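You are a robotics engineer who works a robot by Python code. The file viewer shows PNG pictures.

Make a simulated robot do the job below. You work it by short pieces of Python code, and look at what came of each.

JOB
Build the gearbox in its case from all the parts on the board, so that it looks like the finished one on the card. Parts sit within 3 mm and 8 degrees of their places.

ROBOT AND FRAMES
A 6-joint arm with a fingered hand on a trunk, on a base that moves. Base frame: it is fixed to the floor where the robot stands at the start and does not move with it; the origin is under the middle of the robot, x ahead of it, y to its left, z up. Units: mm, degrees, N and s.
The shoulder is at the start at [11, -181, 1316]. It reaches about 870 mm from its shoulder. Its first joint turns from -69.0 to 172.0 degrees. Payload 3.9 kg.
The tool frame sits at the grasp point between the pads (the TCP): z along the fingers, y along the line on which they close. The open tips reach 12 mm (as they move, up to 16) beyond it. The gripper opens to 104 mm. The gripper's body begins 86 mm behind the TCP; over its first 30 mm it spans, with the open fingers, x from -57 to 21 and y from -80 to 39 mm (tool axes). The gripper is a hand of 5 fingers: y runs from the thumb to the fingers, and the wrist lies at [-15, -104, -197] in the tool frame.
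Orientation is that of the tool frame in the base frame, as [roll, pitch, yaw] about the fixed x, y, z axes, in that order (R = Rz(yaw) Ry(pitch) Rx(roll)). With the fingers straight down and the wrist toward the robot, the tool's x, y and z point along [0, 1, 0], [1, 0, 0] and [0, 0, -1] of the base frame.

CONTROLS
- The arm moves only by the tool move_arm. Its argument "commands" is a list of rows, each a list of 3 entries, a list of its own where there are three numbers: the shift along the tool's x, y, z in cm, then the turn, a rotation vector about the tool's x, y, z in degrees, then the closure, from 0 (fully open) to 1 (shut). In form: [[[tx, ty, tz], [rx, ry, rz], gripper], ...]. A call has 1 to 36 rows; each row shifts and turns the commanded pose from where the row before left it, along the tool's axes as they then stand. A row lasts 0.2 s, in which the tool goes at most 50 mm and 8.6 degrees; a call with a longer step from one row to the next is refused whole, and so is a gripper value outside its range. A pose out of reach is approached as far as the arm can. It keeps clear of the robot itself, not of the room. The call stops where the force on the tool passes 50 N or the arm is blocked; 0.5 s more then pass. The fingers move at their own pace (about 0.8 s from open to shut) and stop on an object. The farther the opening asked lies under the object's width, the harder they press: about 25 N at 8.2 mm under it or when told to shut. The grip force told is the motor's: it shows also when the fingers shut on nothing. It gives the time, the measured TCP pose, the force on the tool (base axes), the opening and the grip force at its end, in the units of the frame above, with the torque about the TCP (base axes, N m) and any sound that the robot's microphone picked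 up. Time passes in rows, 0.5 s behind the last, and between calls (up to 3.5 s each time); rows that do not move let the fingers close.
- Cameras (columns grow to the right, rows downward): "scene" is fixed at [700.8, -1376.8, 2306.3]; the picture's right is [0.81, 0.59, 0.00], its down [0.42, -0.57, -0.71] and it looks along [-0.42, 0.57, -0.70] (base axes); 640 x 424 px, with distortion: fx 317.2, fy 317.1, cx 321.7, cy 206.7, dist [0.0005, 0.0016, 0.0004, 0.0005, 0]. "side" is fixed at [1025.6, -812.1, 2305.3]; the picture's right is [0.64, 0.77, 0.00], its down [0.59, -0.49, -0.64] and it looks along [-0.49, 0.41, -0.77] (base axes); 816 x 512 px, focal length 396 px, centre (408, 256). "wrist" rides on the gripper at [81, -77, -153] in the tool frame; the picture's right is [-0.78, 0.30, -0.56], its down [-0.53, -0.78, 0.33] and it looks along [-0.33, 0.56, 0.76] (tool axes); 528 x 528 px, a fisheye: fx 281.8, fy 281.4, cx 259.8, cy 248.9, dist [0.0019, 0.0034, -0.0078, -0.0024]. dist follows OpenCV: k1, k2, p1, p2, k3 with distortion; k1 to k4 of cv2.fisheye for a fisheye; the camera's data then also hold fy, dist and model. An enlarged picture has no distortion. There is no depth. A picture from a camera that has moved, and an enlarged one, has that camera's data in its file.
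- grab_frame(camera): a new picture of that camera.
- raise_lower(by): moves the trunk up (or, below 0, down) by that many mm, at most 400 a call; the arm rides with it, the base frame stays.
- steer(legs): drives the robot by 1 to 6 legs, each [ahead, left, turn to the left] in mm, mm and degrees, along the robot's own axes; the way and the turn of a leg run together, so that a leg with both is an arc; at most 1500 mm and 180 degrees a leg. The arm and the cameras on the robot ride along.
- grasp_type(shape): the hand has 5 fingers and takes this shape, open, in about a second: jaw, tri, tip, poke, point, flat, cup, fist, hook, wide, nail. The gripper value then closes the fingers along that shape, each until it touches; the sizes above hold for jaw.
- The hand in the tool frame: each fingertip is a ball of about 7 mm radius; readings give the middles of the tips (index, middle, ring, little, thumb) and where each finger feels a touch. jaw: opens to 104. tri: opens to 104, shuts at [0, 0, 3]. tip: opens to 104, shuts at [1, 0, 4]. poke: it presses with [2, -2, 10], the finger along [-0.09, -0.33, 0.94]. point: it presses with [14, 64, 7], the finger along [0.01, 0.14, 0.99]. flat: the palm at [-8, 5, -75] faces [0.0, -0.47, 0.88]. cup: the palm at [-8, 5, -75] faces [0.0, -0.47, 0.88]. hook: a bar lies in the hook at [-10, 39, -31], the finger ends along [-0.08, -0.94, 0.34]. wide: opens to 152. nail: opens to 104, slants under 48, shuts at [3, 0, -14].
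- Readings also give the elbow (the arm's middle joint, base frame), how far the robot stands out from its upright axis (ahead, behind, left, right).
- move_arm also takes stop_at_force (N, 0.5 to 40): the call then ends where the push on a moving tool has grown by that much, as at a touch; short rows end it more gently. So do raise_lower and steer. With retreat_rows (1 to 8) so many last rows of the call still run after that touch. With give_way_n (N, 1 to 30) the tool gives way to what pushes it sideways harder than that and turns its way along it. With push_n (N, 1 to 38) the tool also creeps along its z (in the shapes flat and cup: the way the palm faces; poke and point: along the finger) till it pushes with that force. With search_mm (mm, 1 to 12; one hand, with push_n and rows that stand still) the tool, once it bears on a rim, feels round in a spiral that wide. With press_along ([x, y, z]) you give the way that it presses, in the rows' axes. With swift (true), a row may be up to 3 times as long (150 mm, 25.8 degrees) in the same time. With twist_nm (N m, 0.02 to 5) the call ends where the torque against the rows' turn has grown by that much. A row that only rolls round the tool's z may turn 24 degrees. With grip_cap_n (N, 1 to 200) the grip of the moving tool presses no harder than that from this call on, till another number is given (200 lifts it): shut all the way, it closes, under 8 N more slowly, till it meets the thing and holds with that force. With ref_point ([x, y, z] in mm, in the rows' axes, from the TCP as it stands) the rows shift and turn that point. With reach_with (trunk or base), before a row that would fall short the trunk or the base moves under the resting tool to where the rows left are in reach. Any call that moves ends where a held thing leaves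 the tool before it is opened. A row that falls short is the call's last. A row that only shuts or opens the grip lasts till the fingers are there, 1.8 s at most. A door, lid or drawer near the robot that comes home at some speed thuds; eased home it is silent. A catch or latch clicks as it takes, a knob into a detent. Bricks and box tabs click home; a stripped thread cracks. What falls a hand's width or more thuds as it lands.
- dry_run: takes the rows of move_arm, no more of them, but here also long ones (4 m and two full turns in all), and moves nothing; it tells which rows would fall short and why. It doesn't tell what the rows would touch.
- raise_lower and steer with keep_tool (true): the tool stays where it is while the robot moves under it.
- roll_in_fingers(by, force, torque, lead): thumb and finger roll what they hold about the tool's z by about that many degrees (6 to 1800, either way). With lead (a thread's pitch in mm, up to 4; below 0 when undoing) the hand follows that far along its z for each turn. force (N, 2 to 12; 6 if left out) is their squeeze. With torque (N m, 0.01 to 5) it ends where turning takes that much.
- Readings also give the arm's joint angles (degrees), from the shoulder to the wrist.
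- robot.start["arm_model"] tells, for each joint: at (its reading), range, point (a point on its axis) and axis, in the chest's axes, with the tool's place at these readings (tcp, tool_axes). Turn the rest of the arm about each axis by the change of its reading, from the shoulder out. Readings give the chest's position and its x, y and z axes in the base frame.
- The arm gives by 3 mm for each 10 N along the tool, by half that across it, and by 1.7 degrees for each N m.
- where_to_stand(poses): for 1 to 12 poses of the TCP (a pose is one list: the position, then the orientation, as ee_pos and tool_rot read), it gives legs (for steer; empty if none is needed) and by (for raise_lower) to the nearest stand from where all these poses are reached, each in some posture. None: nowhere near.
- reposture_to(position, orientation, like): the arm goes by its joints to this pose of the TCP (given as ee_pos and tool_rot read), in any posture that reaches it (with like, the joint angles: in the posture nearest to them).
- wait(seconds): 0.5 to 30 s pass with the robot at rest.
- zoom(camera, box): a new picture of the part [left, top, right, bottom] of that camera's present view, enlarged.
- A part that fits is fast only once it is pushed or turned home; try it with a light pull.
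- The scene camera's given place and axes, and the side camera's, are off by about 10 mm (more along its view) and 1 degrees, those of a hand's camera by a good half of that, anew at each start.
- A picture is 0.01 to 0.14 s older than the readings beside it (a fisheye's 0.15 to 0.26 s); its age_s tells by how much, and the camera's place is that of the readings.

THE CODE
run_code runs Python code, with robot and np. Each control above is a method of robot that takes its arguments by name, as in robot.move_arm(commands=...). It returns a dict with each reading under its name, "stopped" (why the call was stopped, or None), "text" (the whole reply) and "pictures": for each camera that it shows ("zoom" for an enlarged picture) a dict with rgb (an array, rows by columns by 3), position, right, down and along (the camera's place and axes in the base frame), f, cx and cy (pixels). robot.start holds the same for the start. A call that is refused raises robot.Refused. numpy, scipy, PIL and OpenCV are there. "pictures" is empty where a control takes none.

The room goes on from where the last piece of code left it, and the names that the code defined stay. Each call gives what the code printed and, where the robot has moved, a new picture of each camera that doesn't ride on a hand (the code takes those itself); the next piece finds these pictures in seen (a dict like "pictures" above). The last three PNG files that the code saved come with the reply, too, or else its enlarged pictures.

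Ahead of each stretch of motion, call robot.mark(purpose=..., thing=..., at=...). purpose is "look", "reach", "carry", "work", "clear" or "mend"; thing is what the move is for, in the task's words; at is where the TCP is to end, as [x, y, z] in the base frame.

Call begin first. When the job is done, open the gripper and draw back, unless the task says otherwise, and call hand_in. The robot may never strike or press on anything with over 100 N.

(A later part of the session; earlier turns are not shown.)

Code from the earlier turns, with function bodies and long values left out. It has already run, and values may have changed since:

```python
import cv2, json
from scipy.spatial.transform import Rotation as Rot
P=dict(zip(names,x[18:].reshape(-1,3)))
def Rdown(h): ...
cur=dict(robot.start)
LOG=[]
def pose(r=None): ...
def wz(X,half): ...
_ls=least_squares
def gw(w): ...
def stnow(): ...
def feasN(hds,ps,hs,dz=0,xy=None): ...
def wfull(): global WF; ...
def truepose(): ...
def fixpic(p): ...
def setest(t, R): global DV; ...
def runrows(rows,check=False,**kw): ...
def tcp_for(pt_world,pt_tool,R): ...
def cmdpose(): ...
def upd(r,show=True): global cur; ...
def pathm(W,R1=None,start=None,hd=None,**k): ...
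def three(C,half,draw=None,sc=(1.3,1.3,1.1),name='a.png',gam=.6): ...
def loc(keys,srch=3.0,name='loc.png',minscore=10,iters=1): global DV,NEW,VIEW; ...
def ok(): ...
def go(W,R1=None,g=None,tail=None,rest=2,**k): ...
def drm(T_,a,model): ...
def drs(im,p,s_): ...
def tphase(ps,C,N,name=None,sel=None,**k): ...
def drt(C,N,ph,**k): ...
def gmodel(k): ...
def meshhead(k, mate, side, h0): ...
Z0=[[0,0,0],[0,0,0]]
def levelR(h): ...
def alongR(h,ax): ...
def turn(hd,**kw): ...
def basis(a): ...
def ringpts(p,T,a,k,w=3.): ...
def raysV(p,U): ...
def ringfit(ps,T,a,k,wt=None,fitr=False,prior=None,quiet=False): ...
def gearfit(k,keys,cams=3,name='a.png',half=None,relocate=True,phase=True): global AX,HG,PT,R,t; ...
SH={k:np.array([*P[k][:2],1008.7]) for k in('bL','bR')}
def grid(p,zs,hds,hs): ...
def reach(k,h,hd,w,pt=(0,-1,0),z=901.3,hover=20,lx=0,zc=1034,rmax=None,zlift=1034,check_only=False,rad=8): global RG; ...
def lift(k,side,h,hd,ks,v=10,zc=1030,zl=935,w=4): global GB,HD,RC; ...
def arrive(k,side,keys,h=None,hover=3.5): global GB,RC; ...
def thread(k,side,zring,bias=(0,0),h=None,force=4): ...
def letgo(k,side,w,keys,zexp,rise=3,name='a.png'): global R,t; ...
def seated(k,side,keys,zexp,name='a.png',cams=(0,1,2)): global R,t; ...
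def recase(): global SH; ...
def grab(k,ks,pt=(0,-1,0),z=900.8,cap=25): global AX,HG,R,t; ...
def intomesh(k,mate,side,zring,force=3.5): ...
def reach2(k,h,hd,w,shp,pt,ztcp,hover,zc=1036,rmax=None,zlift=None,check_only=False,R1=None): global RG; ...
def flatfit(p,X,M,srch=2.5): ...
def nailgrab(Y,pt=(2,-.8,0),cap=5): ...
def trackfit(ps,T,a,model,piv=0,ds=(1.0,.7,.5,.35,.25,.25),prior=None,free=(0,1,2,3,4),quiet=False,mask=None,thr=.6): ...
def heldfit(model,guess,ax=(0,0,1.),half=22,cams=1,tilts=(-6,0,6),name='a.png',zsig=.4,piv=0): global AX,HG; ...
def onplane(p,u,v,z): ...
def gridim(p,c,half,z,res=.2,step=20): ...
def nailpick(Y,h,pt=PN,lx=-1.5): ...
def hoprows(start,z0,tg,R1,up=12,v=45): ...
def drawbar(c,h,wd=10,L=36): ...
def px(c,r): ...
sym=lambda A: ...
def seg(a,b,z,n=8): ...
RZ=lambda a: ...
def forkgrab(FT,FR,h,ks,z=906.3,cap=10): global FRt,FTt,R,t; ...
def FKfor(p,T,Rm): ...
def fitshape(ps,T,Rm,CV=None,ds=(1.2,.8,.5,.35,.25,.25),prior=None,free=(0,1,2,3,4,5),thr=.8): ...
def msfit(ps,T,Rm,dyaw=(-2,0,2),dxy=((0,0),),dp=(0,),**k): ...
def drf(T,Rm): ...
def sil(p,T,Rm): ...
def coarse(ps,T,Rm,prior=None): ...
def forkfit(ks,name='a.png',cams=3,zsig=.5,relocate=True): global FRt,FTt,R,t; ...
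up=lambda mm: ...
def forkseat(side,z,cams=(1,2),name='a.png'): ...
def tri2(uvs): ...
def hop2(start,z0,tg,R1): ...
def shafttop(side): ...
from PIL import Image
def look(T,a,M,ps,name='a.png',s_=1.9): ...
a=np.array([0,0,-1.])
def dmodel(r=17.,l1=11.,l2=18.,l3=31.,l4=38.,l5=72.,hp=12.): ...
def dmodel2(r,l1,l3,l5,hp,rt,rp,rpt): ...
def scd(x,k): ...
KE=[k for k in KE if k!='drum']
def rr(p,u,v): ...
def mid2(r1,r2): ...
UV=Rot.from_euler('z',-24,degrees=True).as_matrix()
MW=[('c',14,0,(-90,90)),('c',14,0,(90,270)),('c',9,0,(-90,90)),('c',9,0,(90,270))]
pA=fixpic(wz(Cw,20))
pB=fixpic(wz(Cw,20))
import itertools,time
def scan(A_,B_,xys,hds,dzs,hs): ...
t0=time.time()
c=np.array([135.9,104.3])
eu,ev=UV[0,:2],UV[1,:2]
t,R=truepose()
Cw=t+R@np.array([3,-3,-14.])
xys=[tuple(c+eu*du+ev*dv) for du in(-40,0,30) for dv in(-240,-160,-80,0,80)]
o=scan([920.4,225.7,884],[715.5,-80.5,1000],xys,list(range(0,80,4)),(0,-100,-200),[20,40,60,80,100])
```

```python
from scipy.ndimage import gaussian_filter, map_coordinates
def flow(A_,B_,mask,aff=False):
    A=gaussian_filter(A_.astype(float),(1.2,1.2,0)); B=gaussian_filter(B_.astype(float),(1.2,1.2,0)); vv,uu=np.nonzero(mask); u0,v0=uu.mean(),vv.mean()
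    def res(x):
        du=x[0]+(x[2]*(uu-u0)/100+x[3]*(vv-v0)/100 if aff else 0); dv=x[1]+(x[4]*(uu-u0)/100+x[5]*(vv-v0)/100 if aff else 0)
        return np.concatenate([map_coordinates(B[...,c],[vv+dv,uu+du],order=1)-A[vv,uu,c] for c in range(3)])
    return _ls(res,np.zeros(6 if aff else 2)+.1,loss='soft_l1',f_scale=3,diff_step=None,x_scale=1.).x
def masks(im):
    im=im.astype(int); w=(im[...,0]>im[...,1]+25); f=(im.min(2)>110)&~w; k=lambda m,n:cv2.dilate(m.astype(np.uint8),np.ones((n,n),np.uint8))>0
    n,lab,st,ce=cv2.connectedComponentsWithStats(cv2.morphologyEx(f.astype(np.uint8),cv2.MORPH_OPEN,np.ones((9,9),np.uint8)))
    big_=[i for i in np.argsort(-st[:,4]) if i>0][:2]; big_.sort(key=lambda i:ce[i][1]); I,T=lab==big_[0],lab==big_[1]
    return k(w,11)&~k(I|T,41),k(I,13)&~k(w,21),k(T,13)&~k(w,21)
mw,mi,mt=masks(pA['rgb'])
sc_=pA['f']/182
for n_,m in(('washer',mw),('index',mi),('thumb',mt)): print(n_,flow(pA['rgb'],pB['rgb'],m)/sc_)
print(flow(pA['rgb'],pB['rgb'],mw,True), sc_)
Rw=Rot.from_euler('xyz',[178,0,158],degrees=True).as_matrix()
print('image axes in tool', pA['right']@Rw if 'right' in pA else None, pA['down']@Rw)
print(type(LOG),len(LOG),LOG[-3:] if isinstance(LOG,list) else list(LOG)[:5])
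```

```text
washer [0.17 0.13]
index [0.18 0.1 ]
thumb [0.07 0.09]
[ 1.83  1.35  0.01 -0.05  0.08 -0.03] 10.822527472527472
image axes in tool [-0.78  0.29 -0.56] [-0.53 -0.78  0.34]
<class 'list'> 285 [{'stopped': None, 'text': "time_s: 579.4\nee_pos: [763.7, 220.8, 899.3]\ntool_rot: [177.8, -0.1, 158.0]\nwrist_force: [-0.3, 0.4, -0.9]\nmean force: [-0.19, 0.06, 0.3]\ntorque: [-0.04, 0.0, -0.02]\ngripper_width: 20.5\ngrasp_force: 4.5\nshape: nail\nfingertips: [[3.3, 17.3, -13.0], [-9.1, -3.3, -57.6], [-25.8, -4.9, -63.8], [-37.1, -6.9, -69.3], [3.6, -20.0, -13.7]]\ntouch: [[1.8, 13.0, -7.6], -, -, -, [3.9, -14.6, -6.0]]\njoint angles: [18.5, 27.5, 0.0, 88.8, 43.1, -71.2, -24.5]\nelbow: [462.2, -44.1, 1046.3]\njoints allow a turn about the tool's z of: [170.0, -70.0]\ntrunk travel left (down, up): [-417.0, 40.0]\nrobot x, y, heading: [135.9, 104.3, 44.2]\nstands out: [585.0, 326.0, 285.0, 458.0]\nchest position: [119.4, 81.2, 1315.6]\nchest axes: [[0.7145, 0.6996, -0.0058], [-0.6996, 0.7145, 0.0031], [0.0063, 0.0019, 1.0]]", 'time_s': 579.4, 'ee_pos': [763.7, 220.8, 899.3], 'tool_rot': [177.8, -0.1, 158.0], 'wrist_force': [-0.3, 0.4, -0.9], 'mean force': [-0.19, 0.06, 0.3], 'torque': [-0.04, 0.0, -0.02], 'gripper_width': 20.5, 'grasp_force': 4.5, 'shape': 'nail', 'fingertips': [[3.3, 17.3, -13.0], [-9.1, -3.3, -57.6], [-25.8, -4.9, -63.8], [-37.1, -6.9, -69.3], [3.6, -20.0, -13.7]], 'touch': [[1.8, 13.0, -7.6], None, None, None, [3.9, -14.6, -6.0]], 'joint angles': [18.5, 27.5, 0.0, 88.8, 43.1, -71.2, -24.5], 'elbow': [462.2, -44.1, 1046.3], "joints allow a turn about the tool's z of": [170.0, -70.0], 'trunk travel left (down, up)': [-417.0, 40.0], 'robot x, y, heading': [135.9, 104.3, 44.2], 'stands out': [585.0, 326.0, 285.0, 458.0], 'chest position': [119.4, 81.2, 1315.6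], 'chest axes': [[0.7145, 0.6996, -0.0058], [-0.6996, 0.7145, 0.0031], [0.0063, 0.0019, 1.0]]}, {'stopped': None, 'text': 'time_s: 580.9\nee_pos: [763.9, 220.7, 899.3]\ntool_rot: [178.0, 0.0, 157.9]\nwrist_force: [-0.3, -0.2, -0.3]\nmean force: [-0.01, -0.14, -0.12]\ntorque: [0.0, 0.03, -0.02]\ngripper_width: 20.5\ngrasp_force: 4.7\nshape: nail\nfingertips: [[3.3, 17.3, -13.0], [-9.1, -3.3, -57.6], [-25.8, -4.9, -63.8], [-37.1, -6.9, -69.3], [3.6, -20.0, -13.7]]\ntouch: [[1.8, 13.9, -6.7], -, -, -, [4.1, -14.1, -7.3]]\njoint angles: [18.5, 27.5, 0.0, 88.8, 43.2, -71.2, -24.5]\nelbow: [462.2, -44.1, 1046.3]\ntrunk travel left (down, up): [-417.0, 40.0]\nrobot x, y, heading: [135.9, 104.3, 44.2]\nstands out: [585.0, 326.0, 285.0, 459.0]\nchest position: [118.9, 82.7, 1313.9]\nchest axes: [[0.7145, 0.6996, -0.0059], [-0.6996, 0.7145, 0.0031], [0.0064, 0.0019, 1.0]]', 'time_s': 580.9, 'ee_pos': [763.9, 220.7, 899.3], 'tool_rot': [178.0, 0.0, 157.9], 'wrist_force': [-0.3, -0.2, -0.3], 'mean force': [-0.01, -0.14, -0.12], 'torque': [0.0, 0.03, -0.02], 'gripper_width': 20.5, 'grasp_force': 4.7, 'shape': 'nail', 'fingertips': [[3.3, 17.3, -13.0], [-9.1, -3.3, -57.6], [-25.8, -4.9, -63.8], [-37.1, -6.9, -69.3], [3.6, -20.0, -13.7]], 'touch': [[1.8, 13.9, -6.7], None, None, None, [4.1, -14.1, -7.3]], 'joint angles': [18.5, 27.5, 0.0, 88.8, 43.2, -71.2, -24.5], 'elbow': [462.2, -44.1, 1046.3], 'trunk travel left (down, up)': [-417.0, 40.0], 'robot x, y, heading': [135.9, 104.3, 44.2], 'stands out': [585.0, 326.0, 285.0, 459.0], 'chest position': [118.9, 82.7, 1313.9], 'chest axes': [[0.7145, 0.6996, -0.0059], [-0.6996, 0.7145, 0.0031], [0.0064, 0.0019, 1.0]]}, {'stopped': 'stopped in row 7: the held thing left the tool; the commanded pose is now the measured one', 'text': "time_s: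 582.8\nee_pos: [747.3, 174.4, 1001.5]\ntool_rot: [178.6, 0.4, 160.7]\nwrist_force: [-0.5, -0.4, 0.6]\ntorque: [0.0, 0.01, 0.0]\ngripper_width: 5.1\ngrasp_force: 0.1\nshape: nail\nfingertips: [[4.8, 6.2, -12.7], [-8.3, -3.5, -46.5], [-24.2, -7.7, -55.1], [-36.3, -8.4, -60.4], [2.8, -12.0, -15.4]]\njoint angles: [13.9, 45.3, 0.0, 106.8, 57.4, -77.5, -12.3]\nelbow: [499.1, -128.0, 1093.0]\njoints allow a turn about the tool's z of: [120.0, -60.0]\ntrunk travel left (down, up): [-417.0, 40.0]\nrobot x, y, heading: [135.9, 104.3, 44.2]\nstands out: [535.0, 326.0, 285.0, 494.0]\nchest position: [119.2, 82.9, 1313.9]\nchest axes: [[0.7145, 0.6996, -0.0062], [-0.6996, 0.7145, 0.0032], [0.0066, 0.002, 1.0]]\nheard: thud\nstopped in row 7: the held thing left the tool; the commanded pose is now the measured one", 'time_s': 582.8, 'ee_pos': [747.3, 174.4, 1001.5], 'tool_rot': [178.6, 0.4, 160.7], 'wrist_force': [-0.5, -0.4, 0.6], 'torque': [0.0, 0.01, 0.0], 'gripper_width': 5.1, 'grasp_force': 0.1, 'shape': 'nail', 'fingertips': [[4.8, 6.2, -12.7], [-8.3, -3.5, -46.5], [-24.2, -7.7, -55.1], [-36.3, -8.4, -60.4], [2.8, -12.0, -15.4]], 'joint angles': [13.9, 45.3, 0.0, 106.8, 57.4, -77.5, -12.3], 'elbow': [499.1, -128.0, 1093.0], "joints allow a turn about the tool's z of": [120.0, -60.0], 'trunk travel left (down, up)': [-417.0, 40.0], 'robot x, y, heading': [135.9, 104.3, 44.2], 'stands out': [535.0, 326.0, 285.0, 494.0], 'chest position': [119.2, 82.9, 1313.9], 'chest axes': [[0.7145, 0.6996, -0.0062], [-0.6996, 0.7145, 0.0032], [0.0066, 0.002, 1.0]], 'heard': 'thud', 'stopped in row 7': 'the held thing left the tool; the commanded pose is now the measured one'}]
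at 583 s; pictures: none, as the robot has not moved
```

```python
for i,r in enumerate(LOG):
    if r.get('shape')=='nail' and r.get('grasp_force',0)>1.5 or (r.get('stopped') and 'left the tool' in r['stopped']):
        tch=r.get('touch'); ft=r['fingertips']
        print(i,r['time_s'],r['ee_pos'],'hd',r['robot x, y, heading'][2],'w',r['gripper_width'],'gf',r['grasp_force'],ft[0],ft[4],'T',(tch[0],tch[4]) if tch else None,(r['stopped'] or '')[:48])
```

```text
22 48.1 [870.3, 49.8, 897.2] hd 30.1 w 0.7 gf 1.3 [1.5, 7.8, 4.4] [0.1, -8.2, 3.8] T None stopped in row 4: the held thing left the tool; 
29 62.2 [864.5, 32.4, 907.2] hd 30.1 w 0.0 gf 6.7 [2.1, 5.4, 3.2] [0.8, -3.5, 1.8] T None stopped in row 3: the held thing left the tool; 
31 69.4 [864.8, 26.2, 904.8] hd 30.1 w 24.2 gf 2.5 [2.2, 17.8, -14.8] [2.7, -21.1, -15.4] T None 
33 72.5 [868.3, 26.3, 873.4] hd 30.1 w 7.5 gf 5.0 [4.4, 9.0, -15.2] [2.5, -12.6, -15.7] T ([4.6, 7.6, -10.3], [3.2, -6.4, -15.0]) 
34 73.4 [868.4, 24.5, 887.6] hd 30.1 w 4.2 gf 5.1 [4.3, 8.1, -13.3] [3.4, -11.7, -14.8] T ([1.7, 3.6, -10.9], [2.8, -6.3, -13.5]) 
35 76.4 [721.4, 150.6, 895.9] hd 30.1 w 4.1 gf 4.9 [4.3, 8.1, -13.3] [3.4, -11.7, -14.8] T ([2.0, 2.9, -10.0], [3.3, -6.8, -13.5]) 
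36 77.8 [721.9, 152.0, 889.3] hd 30.1 w 3.7 gf 4.2 [4.3, 8.1, -13.3] [2.3, -12.2, -13.5] T ([1.3, 1.5, -9.2], [2.6, -7.2, -11.4]) stopped in row 4: the force on the tool changed 
101 210.1 [672.5, 192.6, 931.1] hd 45.5 w 25.3 gf 0.0 [9.4, 20.0, 4.6] [0.1, -21.0, 3.0] T None stopped in row 4: the held thing left the tool; 
106 219.3 [723.6, 184.4, 993.0] hd 45.5 w 17.9 gf 0.0 [8.4, 16.3, 3.9] [0.2, -13.5, 2.7] T None stopped in row 6: the held thing left the tool; 
151 314.8 [551.1, 440.8, 884.2] hd 70.2 w 20.1 gf 4.7 [2.8, 16.9, -14.9] [3.4, -19.2, -14.5] T ([2.1, 11.8, -11.0], [2.2, -12.9, -11.9]) 
152 315.9 [552.0, 442.1, 894.7] hd 70.2 w 19.7 gf 5.0 [2.8, 16.9, -14.9] [3.0, -18.2, -14.7] T ([2.4, 13.0, -13.0], [2.6, -13.4, -12.3]) 
153 318.1 [653.1, 418.2, 1011.9] hd 70.2 w 5.3 gf 0.1 [4.2, 7.4, -12.6] [3.0, -12.2, -15.4] T None stopped in row 8: the held thing left the tool; 
156 322.7 [603.8, 415.0, 881.6] hd 70.2 w 21.4 gf 4.0 [2.1, 15.8, -14.7] [2.1, -19.0, -16.1] T ([3.1, 10.7, -12.3], [1.9, -16.2, -10.9]) 
157 324.5 [514.6, 365.2, 894.1] hd 70.2 w 20.0 gf 3.6 [3.0, 16.6, -14.0] [2.2, -18.2, -15.2] T ([-0.8, 11.4, -9.1], [0.5, -12.4, -10.0]) 
159 328.2 [515.2, 364.4, 889.5] hd 70.2 w 19.8 gf 4.9 [3.4, 16.6, -14.4] [2.4, -19.1, -15.8] T ([3.1, 11.7, -14.5], [2.4, -12.8, -15.4]) 
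160 329.7 [514.2, 363.5, 906.5] hd 70.2 w 18.4 gf 4.8 [3.1, 16.9, -13.1] [2.4, -17.8, -15.4] T ([3.4, 11.4, -13.6], [2.0, -12.7, -15.2]) 
161 331.2 [514.4, 363.5, 906.6] hd 70.2 w 18.4 gf 5.1 [3.1, 16.9, -13.1] [2.4, -17.8, -15.4] T ([2.8, 11.8, -12.9], [1.8, -12.7, -15.6]) 
162 333.8 [666.9, 405.5, 1017.8] hd 70.2 w 18.4 gf 5.1 [3.1, 16.9, -13.1] [2.4, -17.8, -15.4] T ([3.5, 11.7, -13.6], [2.1, -13.5, -15.8]) 
163 336.2 [717.8, -81.6, 1018.1] hd 23.1 w 18.4 gf 5.1 [3.1, 16.9, -13.1] [2.4, -17.8, -15.4] T ([2.5, 11.9, -13.3], [2.1, -12.9, -15.3]) 
164 337.1 [716.4, -77.5, 1004.4] hd 23.1 w 18.4 gf 5.5 [3.1, 16.9, -13.1] [2.4, -17.8, -15.4] T ([2.9, 12.1, -12.9], [2.4, -13.8, -15.0]) 
165 338.7 [715.6, -77.9, 991.1] hd 23.1 w 18.4 gf 5.0 [3.1, 16.9, -13.1] [2.5, -18.0, -14.8] T ([3.2, 12.3, -13.0], [2.1, -12.5, -14.5]) 
242 494.9 [726.5, 499.0, 883.7] hd 67.4 w 19.9 gf 4.4 [2.9, 16.6, -13.4] [2.9, -19.4, -15.3] T ([3.2, 11.2, -11.7], [1.2, -14.2, -10.2]) 
243 497.0 [514.9, 363.5, 894.9] hd 67.4 w 18.5 gf 3.9 [2.9, 16.2, -14.0] [2.9, -19.4, -15.3] T ([2.5, 11.3, -7.7], [2.5, -13.5, -8.4]) 
245 501.6 [513.0, 363.9, 887.7] hd 67.4 w 20.2 gf 5.4 [3.1, 17.0, -13.9] [1.7, -18.0, -14.9] T ([1.6, 12.4, -14.2], [3.1, -13.0, -15.7]) 
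246 502.8 [513.6, 364.0, 903.4] hd 67.4 w 18.9 gf 4.8 [3.0, 16.7, -13.1] [3.2, -17.7, -15.0] T ([2.8, 11.9, -12.7], [4.0, -12.2, -15.4]) 
247 506.2 [719.2, 405.1, 1017.2] hd 67.4 w 18.9 gf 4.8 [3.0, 16.7, -13.1] [3.2, -17.7, -15.0] T ([3.4, 12.3, -12.8], [2.6, -11.8, -14.9]) 
248 508.9 [754.5, -116.9, 1016.7] hd 20.0 w 19.8 gf 5.2 [3.1, 16.6, -13.9] [2.5, -19.0, -14.6] T ([2.4, 12.0, -13.8], [2.8, -12.9, -14.1]) 
249 510.6 [753.5, -116.6, 1003.6] hd 20.1 w 19.8 gf 5.0 [3.1, 16.6, -13.9] [2.5, -19.0, -14.6] T ([3.3, 12.2, -15.1], [3.1, -13.1, -15.1]) 
250 512.2 [753.2, -116.7, 987.3] hd 20.1 w 19.9 gf 5.2 [2.9, 17.1, -13.5] [3.1, -17.5, -15.7] T ([2.9, 12.8, -13.7], [2.9, -12.6, -15.5]) 
281 578.5 [764.2, 219.8, 883.7] hd 44.2 w 21.2 gf 5.0 [3.2, 18.2, -13.7] [2.8, -20.1, -14.9] T ([1.7, 13.6, -7.2], [2.7, -15.6, -7.3]) 
282 579.4 [763.7, 220.8, 899.3] hd 44.2 w 20.5 gf 4.5 [3.3, 17.3, -13.0] [3.6, -20.0, -13.7] T ([1.8, 13.0, -7.6], [3.9, -14.6, -6.0]) 
283 580.9 [763.9, 220.7, 899.3] hd 44.2 w 20.5 gf 4.7 [3.3, 17.3, -13.0] [3.6, -20.0, -13.7] T ([1.8, 13.9, -6.7], [4.1, -14.1, -7.3]) 
284 582.8 [747.3, 174.4, 1001.5] hd 44.2 w 5.1 gf 0.1 [4.8, 6.2, -12.7] [2.8, -12.0, -15.4] T None stopped in row 7: the held thing left the tool;
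at 583 s; pictures: none, as the robot has not moved
```

```python
def scan2(pts,xys,hds,hpairs,dz=0):
    out=[]; n=len(pts)
    for xy in xys:
        I=[(hd,hp) for hd in hds for hp in hpairs]
        m,q=feasN([i[0] for i in I for _ in pts],[p_ for i in I for p_ in pts],[i[1][0]+(i[1][1]-i[1][0])*min(1,j/(n-2)) for i in I for j in range(n)],dz=dz,xy=xy)
        m=m.reshape(len(I),n); j=m.min(1).argmax(); out.append((round(m[j].min()),tuple(np.round(xy).tolist()),tuple(np.round(UV[:2,:2]@(np.array(xy)-c)).tolist()),I[j],m[j].round().tolist()))
    return sorted(out,key=lambda o:-o[0])
pts=[[657,203,884],[680,110,897],[697,30,965],[712,-60,1014],[715.5,-80.5,990]]
xys=[tuple(c+eu*du+ev*dv) for du in(-120,-90,-60,-30,0) for dv in(-40,0,40,80)]
for hp in ([(h,h) for h in(60,70,80,90,100,110)],[(h,h-30) for h in(80,90,100,110)]):
    for x_ in scan2(pts,xys,list(range(20,44,2)),hp)[:9]: print(x_)
    print()
```

```text
(25, (-6.0, 129.0), (-120.0, 80.0), (30, (70, 70)), [28.0, 38.0, 30.0, 25.0, 27.0])
(23, (10.0, 92.0), (-120.0, 40.0), (34, (80, 80)), [29.0, 34.0, 28.0, 23.0, 23.0])
(22, (26.0, 55.0), (-120.0, 0.0), (34, (80, 80)), [22.0, 34.0, 27.0, 24.0, 24.0])
(21, (43.0, 19.0), (-120.0, -40.0), (36, (90, 90)), [24.0, 30.0, 23.0, 21.0, 23.0])
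(21, (21.0, 141.0), (-90.0, 80.0), (32, (80, 80)), [28.0, 33.0, 27.0, 21.0, 21.0])
(19, (54.0, 68.0), (-90.0, -0.0), (34, (90, 90)), [19.0, 28.0, 23.0, 21.0, 21.0])
(19, (37.0, 104.0), (-90.0, 40.0), (32, (80, 80)), [19.0, 32.0, 27.0, 21.0, 21.0])
(18, (49.0, 153.0), (-60.0, 80.0), (30, (80, 80)), [21.0, 32.0, 28.0, 18.0, 19.0])
(17, (70.0, 31.0), (-90.0, -40.0), (36, (100, 100)), [20.0, 24.0, 18.0, 17.0, 19.0])

(30, (-6.0, 129.0), (-120.0, 80.0), (26, (80, 50)), [30.0, 38.0, 33.0, 33.0, 32.0])
(29, (10.0, 92.0), (-120.0, 40.0), (28, (80, 50)), [29.0, 34.0, 33.0, 31.0, 30.0])
(28, (26.0, 55.0), (-120.0, 0.0), (30, (90, 60)), [28.0, 33.0, 29.0, 30.0, 29.0])
(28, (21.0, 141.0), (-90.0, 80.0), (26, (90, 60)), [31.0, 31.0, 28.0, 28.0, 28.0])
(26, (43.0, 19.0), (-120.0, -40.0), (32, (90, 60)), [26.0, 26.0, 29.0, 30.0, 28.0])
(26, (37.0, 104.0), (-90.0, 40.0), (24, (90, 60)), [26.0, 30.0, 26.0, 27.0, 30.0])
(24, (54.0, 68.0), (-90.0, -0.0), (30, (100, 70)), [26.0, 27.0, 25.0, 25.0, 24.0])
(23, (49.0, 153.0), (-60.0, 80.0), (26, (100, 70)), [23.0, 24.0, 23.0, 24.0, 24.0])
(22, (70.0, 31.0), (-90.0, -40.0), (30, (100, 70)), [22.0, 23.0, 23.0, 28.0, 27.0])
at 583 s; pictures: none, as the robot has not moved
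```

```python
xy1=np.array([36.,126.]); hd1=26.
for f in np.linspace(0,1,6):
    xy=c+(xy1-c)*f; hd=44.2+(hd1-44.2)*f
    print(round(f,1),feasN([hd,hd],[[747.3,174.4,1001.5],[657,203,930]],[70.7,90],xy=tuple(xy))[0].round())
for dxy in([0,0],[12,10],[-12,-10],[10,-12],[-10,12]):
    m,q=feasN([hd1]*5,pts,[92,86,72,62,62],xy=tuple(xy1+dxy)); print(dxy,m.round())
print(q.round())
Rb=Rot.from_euler('z',-(44.2+hd1)/2,degrees=True).as_matrix()[:2,:2]; print(Rb@(xy1-c), Rot.from_euler('z',-44.2,degrees=True).as_matrix()[:2,:2]@(xy1-c))
for i,r in enumerate(LOG[:12]): print(i,r['time_s'],r.get('robot x, y, heading'))
```

```text
0.0 [28. 33.]
0.2 [29. 28.]
0.4 [26. 24.]
0.6 [26. 22.]
0.8 [27. 22.]
1.0 [31. 23.]
[0, 0] [27. 28. 27. 28. 27.]
[12, 10] [22. 27. 27. 24. 24.]
[-12, -10] [30. 29. 27. 28. 30.]
[10, -12] [23. 27. 27. 28. 27.]
[-10, 12] [30. 28. 27. 28. 27.]
[[ 44.   9.   0.  53.  42. -85. -71.]
 [ 41.  20.   0.  57.  50. -87. -68.]
 [ 36.  32.   0.  72.  57. -88. -51.]
 [ 36.  44.   0.  72.  65. -87. -44.]
 [ 36.  45.   0.  67.  66. -84. -50.]]
[-69.26  75.2 ] [-56.49  85.2 ]
0 2.3 [134.6, 102.7, 19.9]
1 3.2 [134.5, 102.5, 19.9]
2 5.0 [134.5, 102.5, 19.9]
3 6.3 [136.9, 103.1, 30.2]
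4 11.4 [136.9, 103.2, 30.1]
5 12.6 [136.9, 103.2, 30.1]
6 14.9 [136.9, 103.2, 30.1]
7 17.5 [136.9, 103.2, 30.1]
8 19.2 [136.9, 103.2, 30.1]
9 20.7 [136.9, 103.2, 30.1]
10 23.4 [136.9, 103.2, 30.1]
11 24.3 [136.9, 103.2, 30.1]
at 583 s; pictures: none, as the robot has not moved
```

```python
RG=Rdown(92); tg=tcp_for([*P['wash1'][:2],0],[2.4,-.6,0],RG); tg[2]=899
robot.mark(purpose='mend',thing='copper washer',at=np.round([tg[0],tg[1],884],1).tolist())
upd(robot.steer(legs=[[-63,80,-18.2]],keep_tool=True)); print(cur['robot x, y, heading']); setest(*pose()); ok()
W=[[tg[0],tg[1],935],tg]; print(pathm(W,RG,rspan=(0,.7)))
go(W,RG,gw(38),rspan=(0,.7),gspan=(0,.5),v=30,v1=6,rad=25,far=True,rest=3); ok()
t,R=loc([],name=None)
p=fixpic(wz(P['wash1'],24)); X=flatfit(p,[*P['wash1'][:2],891.9],MW,srch=4); print('in tool',(X-t)@R,cur['fingertips'])
three(X,30,drm(X,a,MW))
```

```text
t 585.8 pos [745.7, 175.0, 1001.3] F [-0.1, -0.4, -0.7] T [-0.01, 0.01, 0.0] w 0.1 gf 4.8 stop  []
[43.2, 130.4, 26.3]
[28, 25, 22, 22, 24, 25]
t 587.9 pos [659.3, 203.1, 898.5] F [0.0, 0.4, 0.5] T [0.0, -0.03, 0.02] w 37.9 gf 0.1 stop  ['mean force: [-0.05, 0.16, -0.12]']
  rows 10 free est [659.69 203.95 899.  ] q [42, 9, 0, 61, 41, -89, -66]
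loc [659.3 203.1 898.5] off [-0. -0.  0.] tilt [ 0.  -0.1] head 92.20 
fit top [657.35 202.04 891.9 ] tilt [0. 0.] score 16.0
in tool [ 1.99 -0.97  6.6 ] [[2.1, 26.2, -13.4], [-9.1, -4.2, -46.8], [-25.0, -6.8, -56.7], [-35.7, -8.3, -62.3], [1.8, -27.4, -15.0]]
at 588 s; pictures: scene, side, a.png
```

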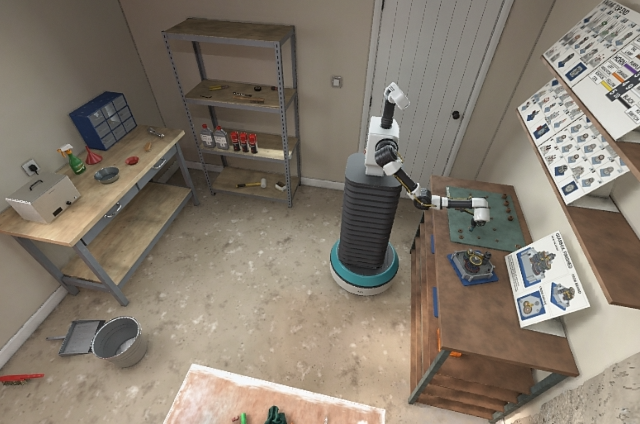

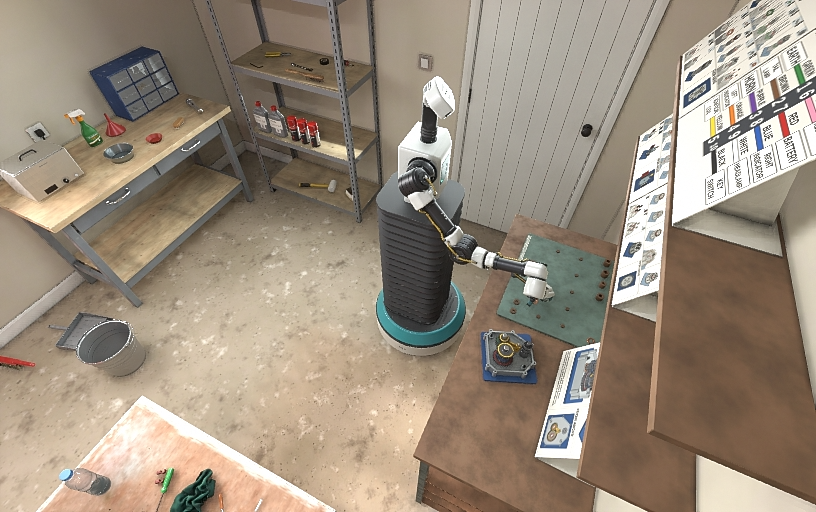

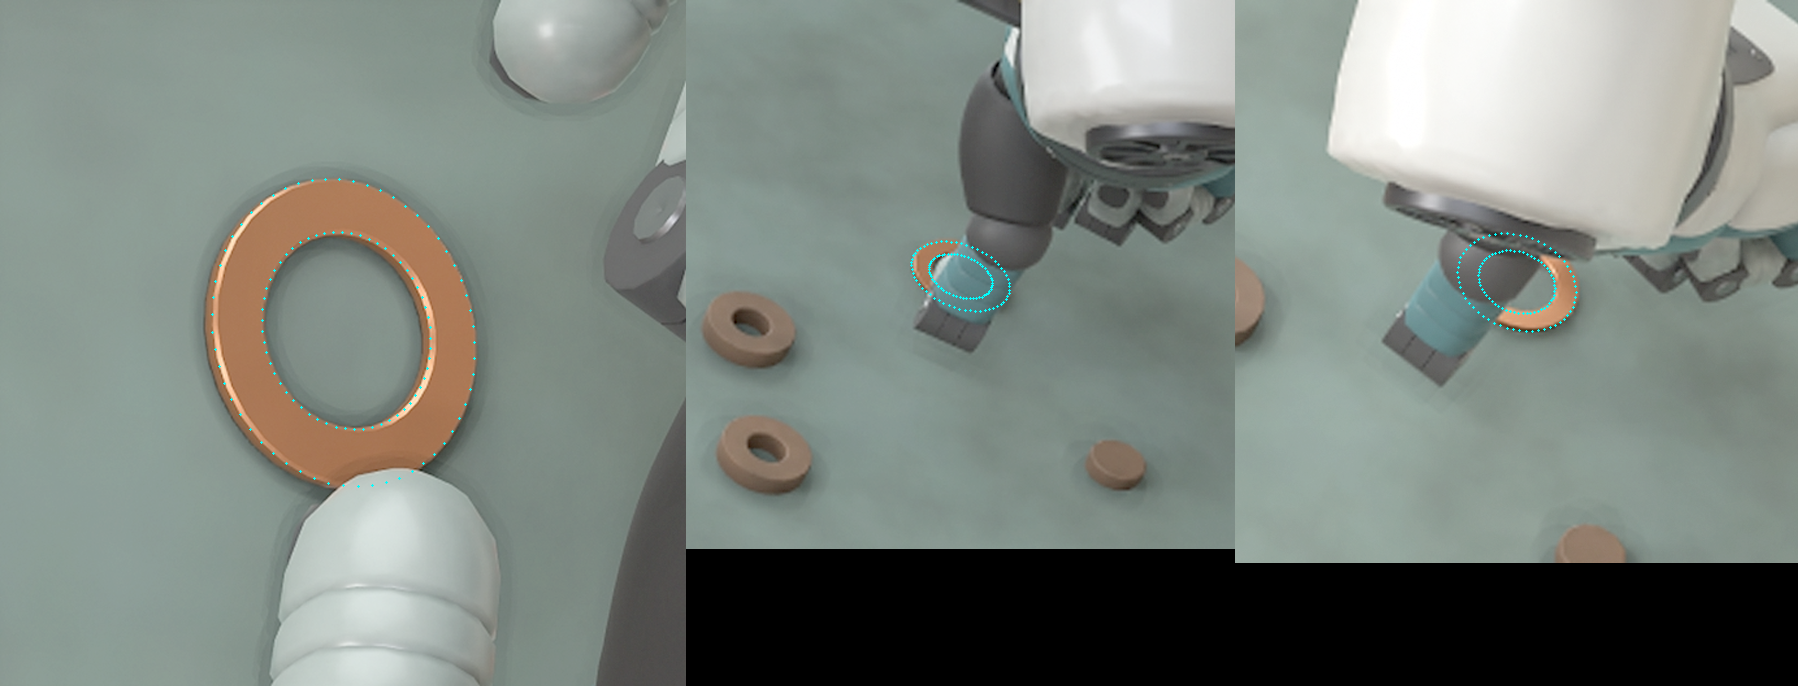

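```python
nailpick(X,92,pt=(2.7,-.6),lx=-2)
print(cur['stopped'],cur['fingertips'],cur.get('touch'))
t,R=loc([],name=None)
p=fixpic(wz(X,24)); X1=flatfit(p,X,MW); e=(X1-t)@R; print('in tool',e)
assert abs(e[0]-2.7)<.8 and abs(e[1]+.6)<1.6
runrows([Z0+[1.0]]*2,grip_cap_n=5,push_n=3); ok()
print(cur['fingertips'],cur.get('touch'))
def snap():
    global t,R
    t,R=loc([],name=None); Cw=t+R@np.array([2.6,-.6,-7.5]); p=fixpic(wz(Cw,20)); return p
def cmp(p0,p1,name='a.png'):
    mw,mi,mt=masks(p0['rgb']); s=p0['f']/182; f=[flow(p0['rgb'],p1['rgb'],m)/s for m in(mw,mi,mt)]
    print('washer',f[0],'index',f[1],'thumb',f[2],'REL',f[0]-(f[1]+f[2])/2,'shear',flow(p0['rgb'],p1['rgb'],mw,True)[2:]/100)
    A_,B_=p0['rgb'],p1['rgb']; Image.fromarray(np.hstack([A_,B_,np.clip(128+3*(B_.astype(int)-A_),0,255).astype(np.uint8)])).save(name)
s0=snap()
robot.mark(purpose='carry',thing='copper washer',at=[717.5,-81,992])
runrows([[up(d_),[0,0,0],1.0] for d_ in(2,4,4,2)]+[Z0+[1.0]]*2); ok()
print(cur['fingertips'],cur.get('touch'))
s1=snap(); cmp(s0,s1)
```

```text
t 589.6 pos [660.6, 203.1, 883.1] F [-0.5, 0.2, 1.1] T [-0.01, 0.02, -0.01] w 38.0 gf 0.1 stop stopped in row 5: the force on the tool changed by as much as was aske ['touch: [-, -, -, -, [-2.3, -28.7, -7.8]]']
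  rows 5 NOT free est [660.6 203.1 883.1] q [42, 10, 0, 58, 44, -86, -69]
stopped in row 5: the force on the tool changed by as much as was asked; the commanded pose now lies on the row's line, as far along as the tool got [[2.1, 26.2, -13.4], [-9.1, -4.2, -46.8], [-25.0, -6.8, -56.7], [-35.7, -8.3, -62.3], [1.8, -27.4, -15.0]] [None, None, None, None, [-2.3, -28.7, -7.8]]
loc [660.6 203.1 883.1] off [-0. -0.  0.] tilt [-0.26  1.99] head 91.79 
fit top [657.5  202.15 891.9 ] tilt [0. 0.] score 15.9
in tool [ 3.16 -0.54 -8.81]
t 591.5 pos [660.1, 203.2, 883.4] F [0.8, -0.9, 4.4] T [-0.07, -0.01, -0.02] w 20.8 gf 5.5 stop  ['mean force: [0.14, -0.77, 3.16]', 'touch: [[1.7, 13.2, -7.7], -, -, -, [1.5, -16.1, -6.7]]']
  rows 2 NOT free est [660.1 203.2 883.4] head 91.8 q [42, 10, 0, 58, 44, -86, -69]
[[2.5, 17.3, -13.7], [-7.9, -3.2, -55.4], [-25.6, -7.3, -63.4], [-36.1, -7.0, -69.3], [2.2, -19.8, -14.5]] [[1.7, 13.2, -7.7], None, None, None, [1.5, -16.1, -6.7]]
loc [660.1 203.2 883.4] off [-0. -0.  0.] tilt [-0.26  1.99] head 91.79 
t 592.8 pos [659.4, 203.8, 894.1] F [-0.2, 0.7, 0.3] T [-0.01, -0.01, -0.01] w 20.1 gf 5.0 stop  ['mean force: [0.13, 0.1, -0.36]', 'touch: [[1.3, 13.7, -6.7], -, -, -, [0.9, -15.2, -6.9]]']
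  rows 6 free est [660.1 203.2 895.4] head 91.8 q [42, 10, 0, 60, 44, -87, -67]
[[2.5, 17.3, -13.7], [-7.9, -2.2, -57.0], [-24.6, -5.6, -63.6], [-35.6, -6.0, -69.2], [2.4, -20.1, -14.0]] [[1.3, 13.7, -6.7], None, None, None, [0.9, -15.2, -6.9]]
loc [659.4 203.8 894.1] off [ 0. -0.  0.] tilt [-0.17  2.19] head 91.90 
washer [-0.2   0.14] index [-0.12  0.22] thumb [-0.16 -0.07] REL [-0.07  0.07] shear [ 0.   -0.01  0.01  0.  ]
at 593 s; pictures: scene, side, a.png
```

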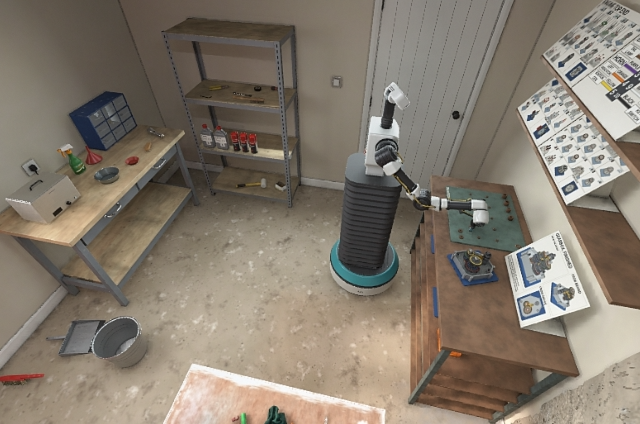

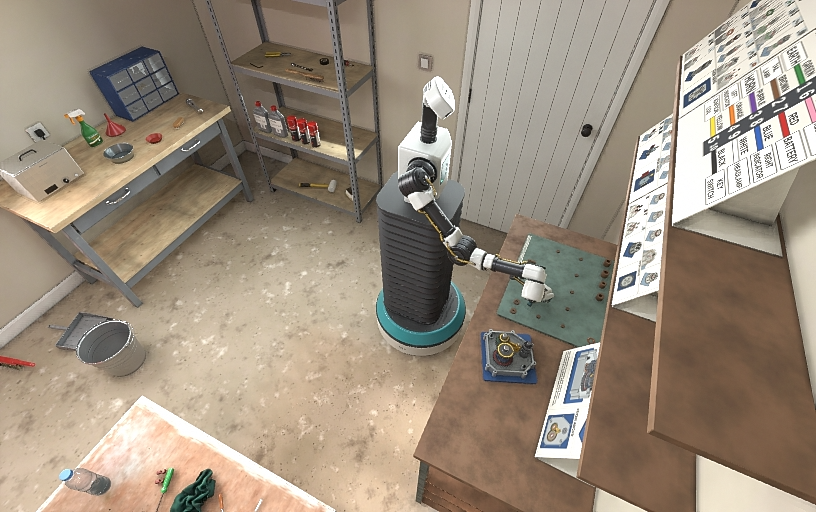

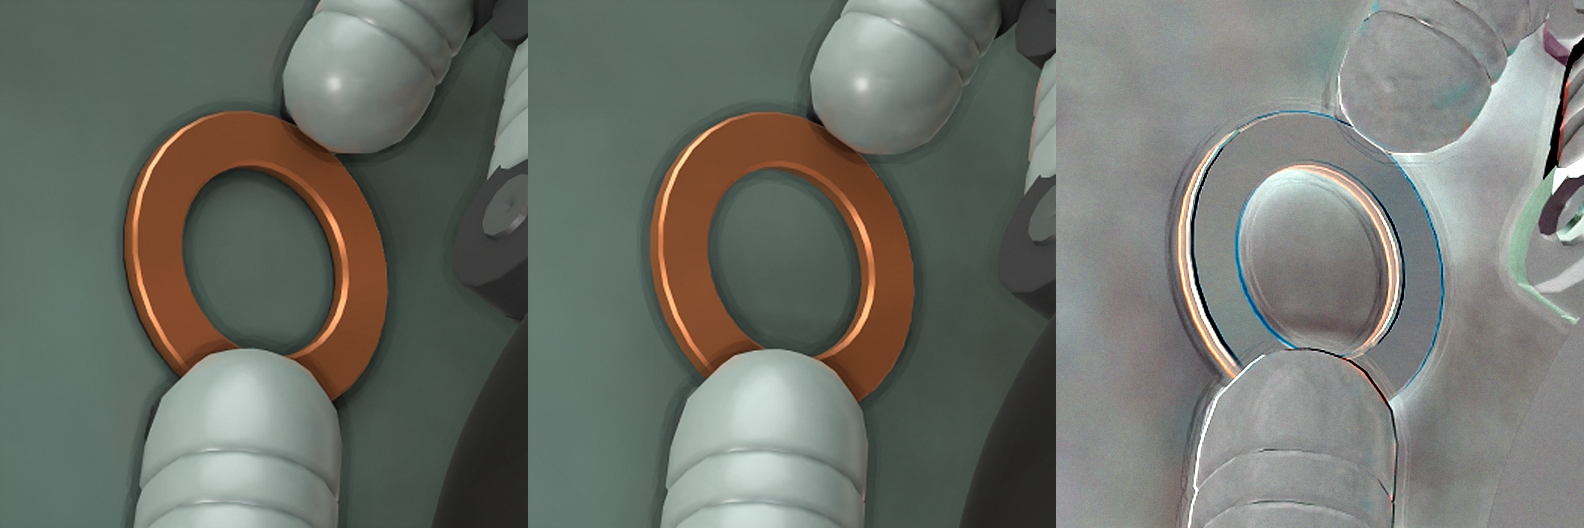

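```python
tc,Rc=cmdpose(); R1=Rot.from_euler('z',-4,degrees=True).as_matrix()@Rc
go([[672,150,897]],R1,v=6,v0=2,v1=2,far=True,rest=2); ok()
print(cur['fingertips'],cur.get('touch'))
s2=snap(); cmp(s1,s2)
```

```text
t 595.3 pos [674.0, 150.7, 894.6] F [-0.4, -0.1, -0.1] T [-0.01, -0.01, 0.0] w 20.1 gf 4.8 stop  ['mean force: [-0.12, -0.1, 0.04]', 'touch: [[0.9, 13.2, -7.4], -, -, -, [1.0, -15.3, -6.5]]']
  rows 12 free est [672. 150. 897.] q [39, 16, 0, 64, 49, -87, -65]
[[2.5, 17.3, -13.7], [-7.9, -2.2, -57.0], [-24.6, -5.6, -63.6], [-35.6, -6.0, -69.2], [2.4, -20.1, -14.0]] [[0.9, 13.2, -7.4], None, None, None, [1.0, -15.3, -6.5]]
loc [674.  150.7 894.6] off [-0. -0.  0.] tilt [0.09 2.3 ] head 87.80 
washer [-0.01 -0.01] index [0.01 0.  ] thumb [-0.02  0.09] REL [-0.01 -0.06] shear [ 0.    0.   -0.01  0.  ]
at 595 s; pictures: scene, side, a.png
```

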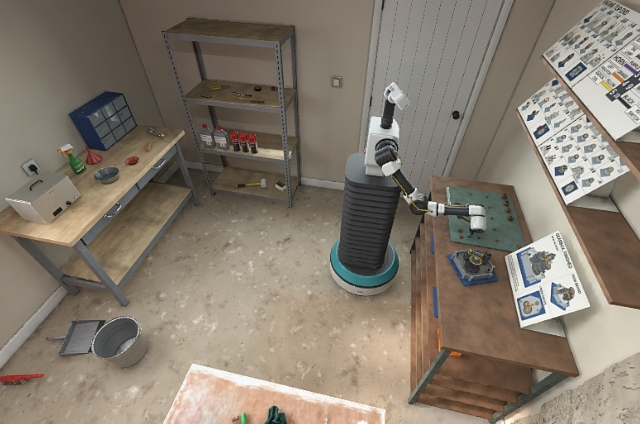

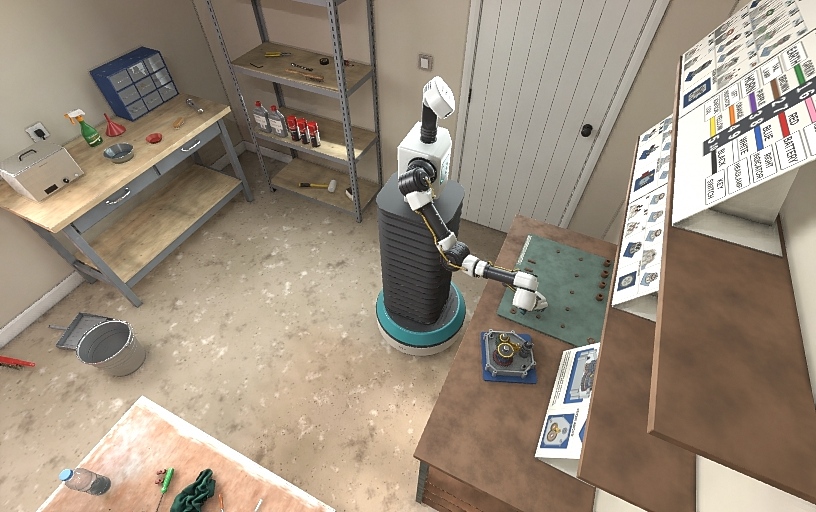

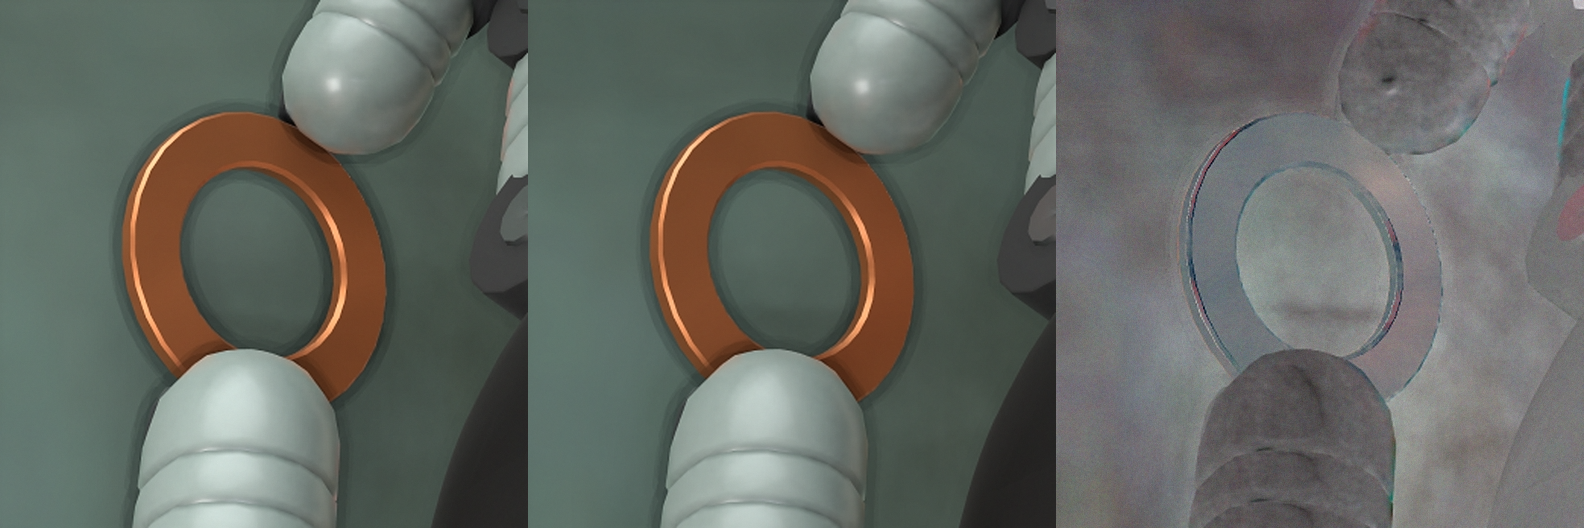

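```python
HG=np.array([2.6,-.6,-7.5]); AX=np.array([0,-.025,1.]); AX/=np.linalg.norm(AX); GB=HG+1.5*AX
W=[[699,15,1001]]; R1=levelR(70); print(pathm(W,R1))
go(W,R1,v=6,v0=2,v1=2,far=True,rest=2); ok()
print(cur['fingertips'],cur.get('touch'))
s3=snap(); cmp(s2,s3)
```

```text
[27, 26, 26, 26, 26, 26, 26]
t 602.0 pos [698.6, 16.1, 1000.9] F [-0.6, -0.8, 0.2] T [-0.02, 0.01, 0.03] w 20.7 gf 5.5 stop  ['mean force: [-0.29, -0.14, -0.17]', 'touch: [[1.3, 12.9, -7.5], -, -, -, [2.2, -14.9, -6.4]]']
  rows 32 free est [ 699.   15. 1001.] q [34, 37, 0, 81, 62, -89, -43]
[[2.5, 17.3, -13.7], [-7.9, -2.2, -57.0], [-26.2, -5.4, -63.8], [-35.6, -6.0, -69.2], [2.4, -20.1, -14.0]] [[1.3, 12.9, -7.5], None, None, None, [2.2, -14.9, -6.4]]
loc [ 698.6   16.1 1000.9] off [-0. -0.  0.] tilt [0.36 1.57] head 70.09 
washer [0.36 0.27] index [0.   0.26] thumb [0.05 0.09] REL [0.34 0.09] shear [-0.01  0.06 -0.09  0.01]
at 602 s; pictures: scene, side, a.png
```

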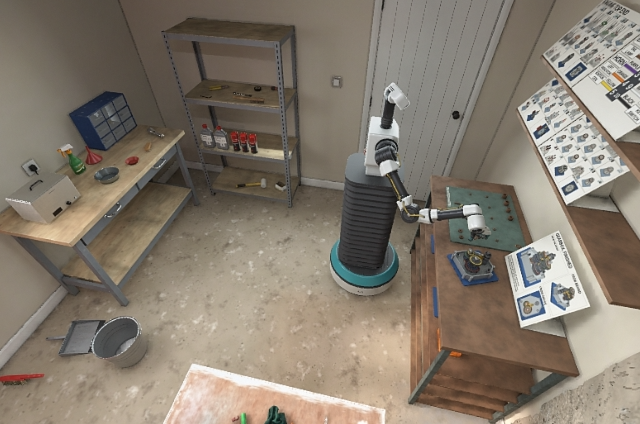

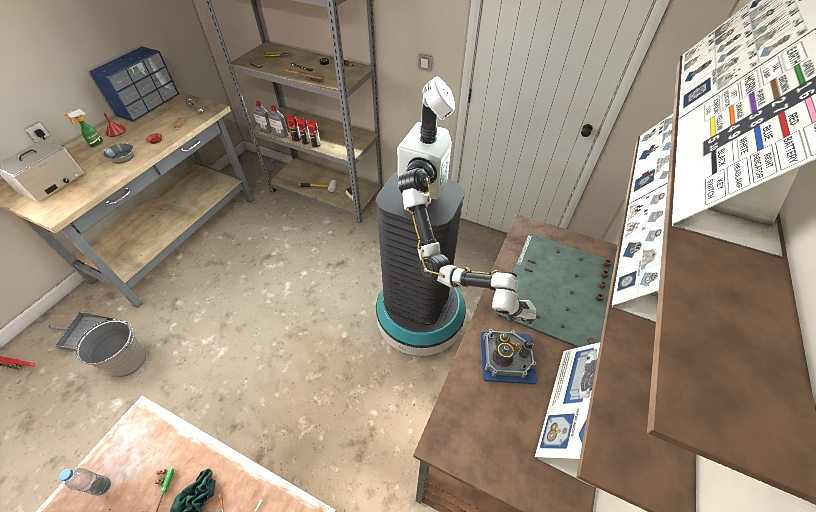

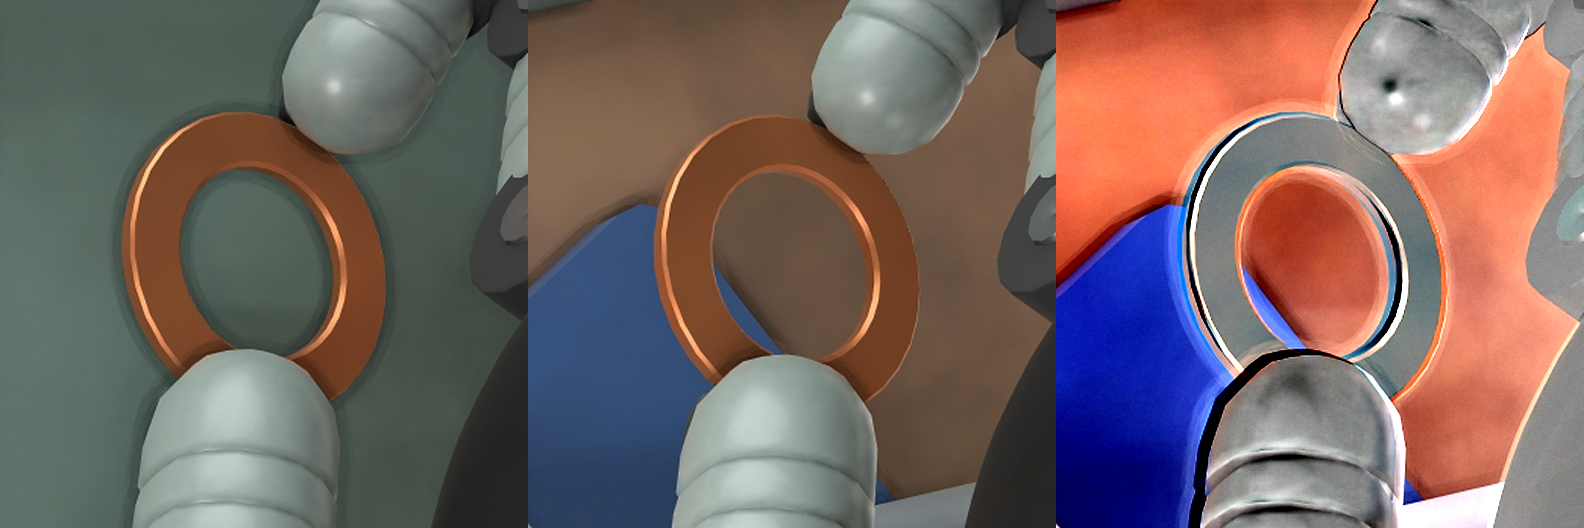

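```python
HG=np.array([2.2,-.6,-7.5]); GB=HG+1.5*AX
RC=levelR(66); th=tcp_for(SH['bL']+[0,0,3.5],GB,RC); W=[[703,-8,1008.5],[th[0]-2,th[1]+12,1008.5],th]; print(th,pathm(W,RC))
go(W,RC,v=5,v0=2,v1=2,rad=8,far=True,rest=3); ok()
print(cur['fingertips'],cur.get('touch'))
s4=snap(); cmp(s3,s4,'c.png')
t,R=loc(KE,srch=4,iters=2,name=None)
T1,a1=heldfit(MW,HG,ax=AX,tilts=(0,),cams=1,zsig=.3)
print('washer off',T1-SH['bL'])
S1=shafttop('bL')
```

```text
[ 717.78  -80.52 1006.22] [27, 28, 26, 25, 24]
t 606.7 pos [717.9, -80.5, 1007.6] F [-1.0, -0.4, 0.2] T [-0.03, -0.02, 0.02] w 20.6 gf 5.2 stop  ['mean force: [0.58, 0.1, -0.15]', 'touch: [[0.7, 13.2, -7.4], -, -, -, [2.1, -14.7, -7.5]]']
  rows 23 free est [ 717.78  -80.52 1006.22] q [35, 47, 0, 72, 70, -86, -50]
[[2.5, 17.3, -13.7], [-7.9, -2.2, -57.0], [-26.2, -5.4, -63.8], [-35.6, -6.0, -69.2], [2.4, -20.1, -14.0]] [[0.7, 13.2, -7.4], None, None, None, [2.1, -14.7, -7.5]]
loc [ 717.9  -80.5 1007.6] off [-0. -0.  0.] tilt [0.7  1.33] head 66.00 
washer [0.   0.01] index [1.16 0.73] thumb [-0.27 -0.04] REL [-0.45 -0.34] shear [ 0.   -0.01 -0.    0.  ]
loc [ 718.84  -80.89 1006.69] off [ 0.94 -0.39 -0.91] tilt [0.75 1.29] head 66.05 e1:0.12 e2:0.11 e3:0.30 e4:1.47 e6:0.05 e7:0.01 e8:0.16
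  in tool [ 2.1  -0.94 -7.55] [-0.49 -1.29] 11.2
  in tool [ 2.11 -0.97 -7.53] [-0.19 -1.3 ] 11.1
  in tool [ 2.09 -0.89 -7.56] [-0.82 -1.14] 10.8
washer off [ 0.99 -0.72  5.5 ]
fit top [ 715.57  -80.43 1008.7 ] tilt [0. 0.] score 13.0
shaft off [ 0.12 -0.09  0.  ]
at 607 s; pictures: scene, side, c.png, a.png, b.png
```

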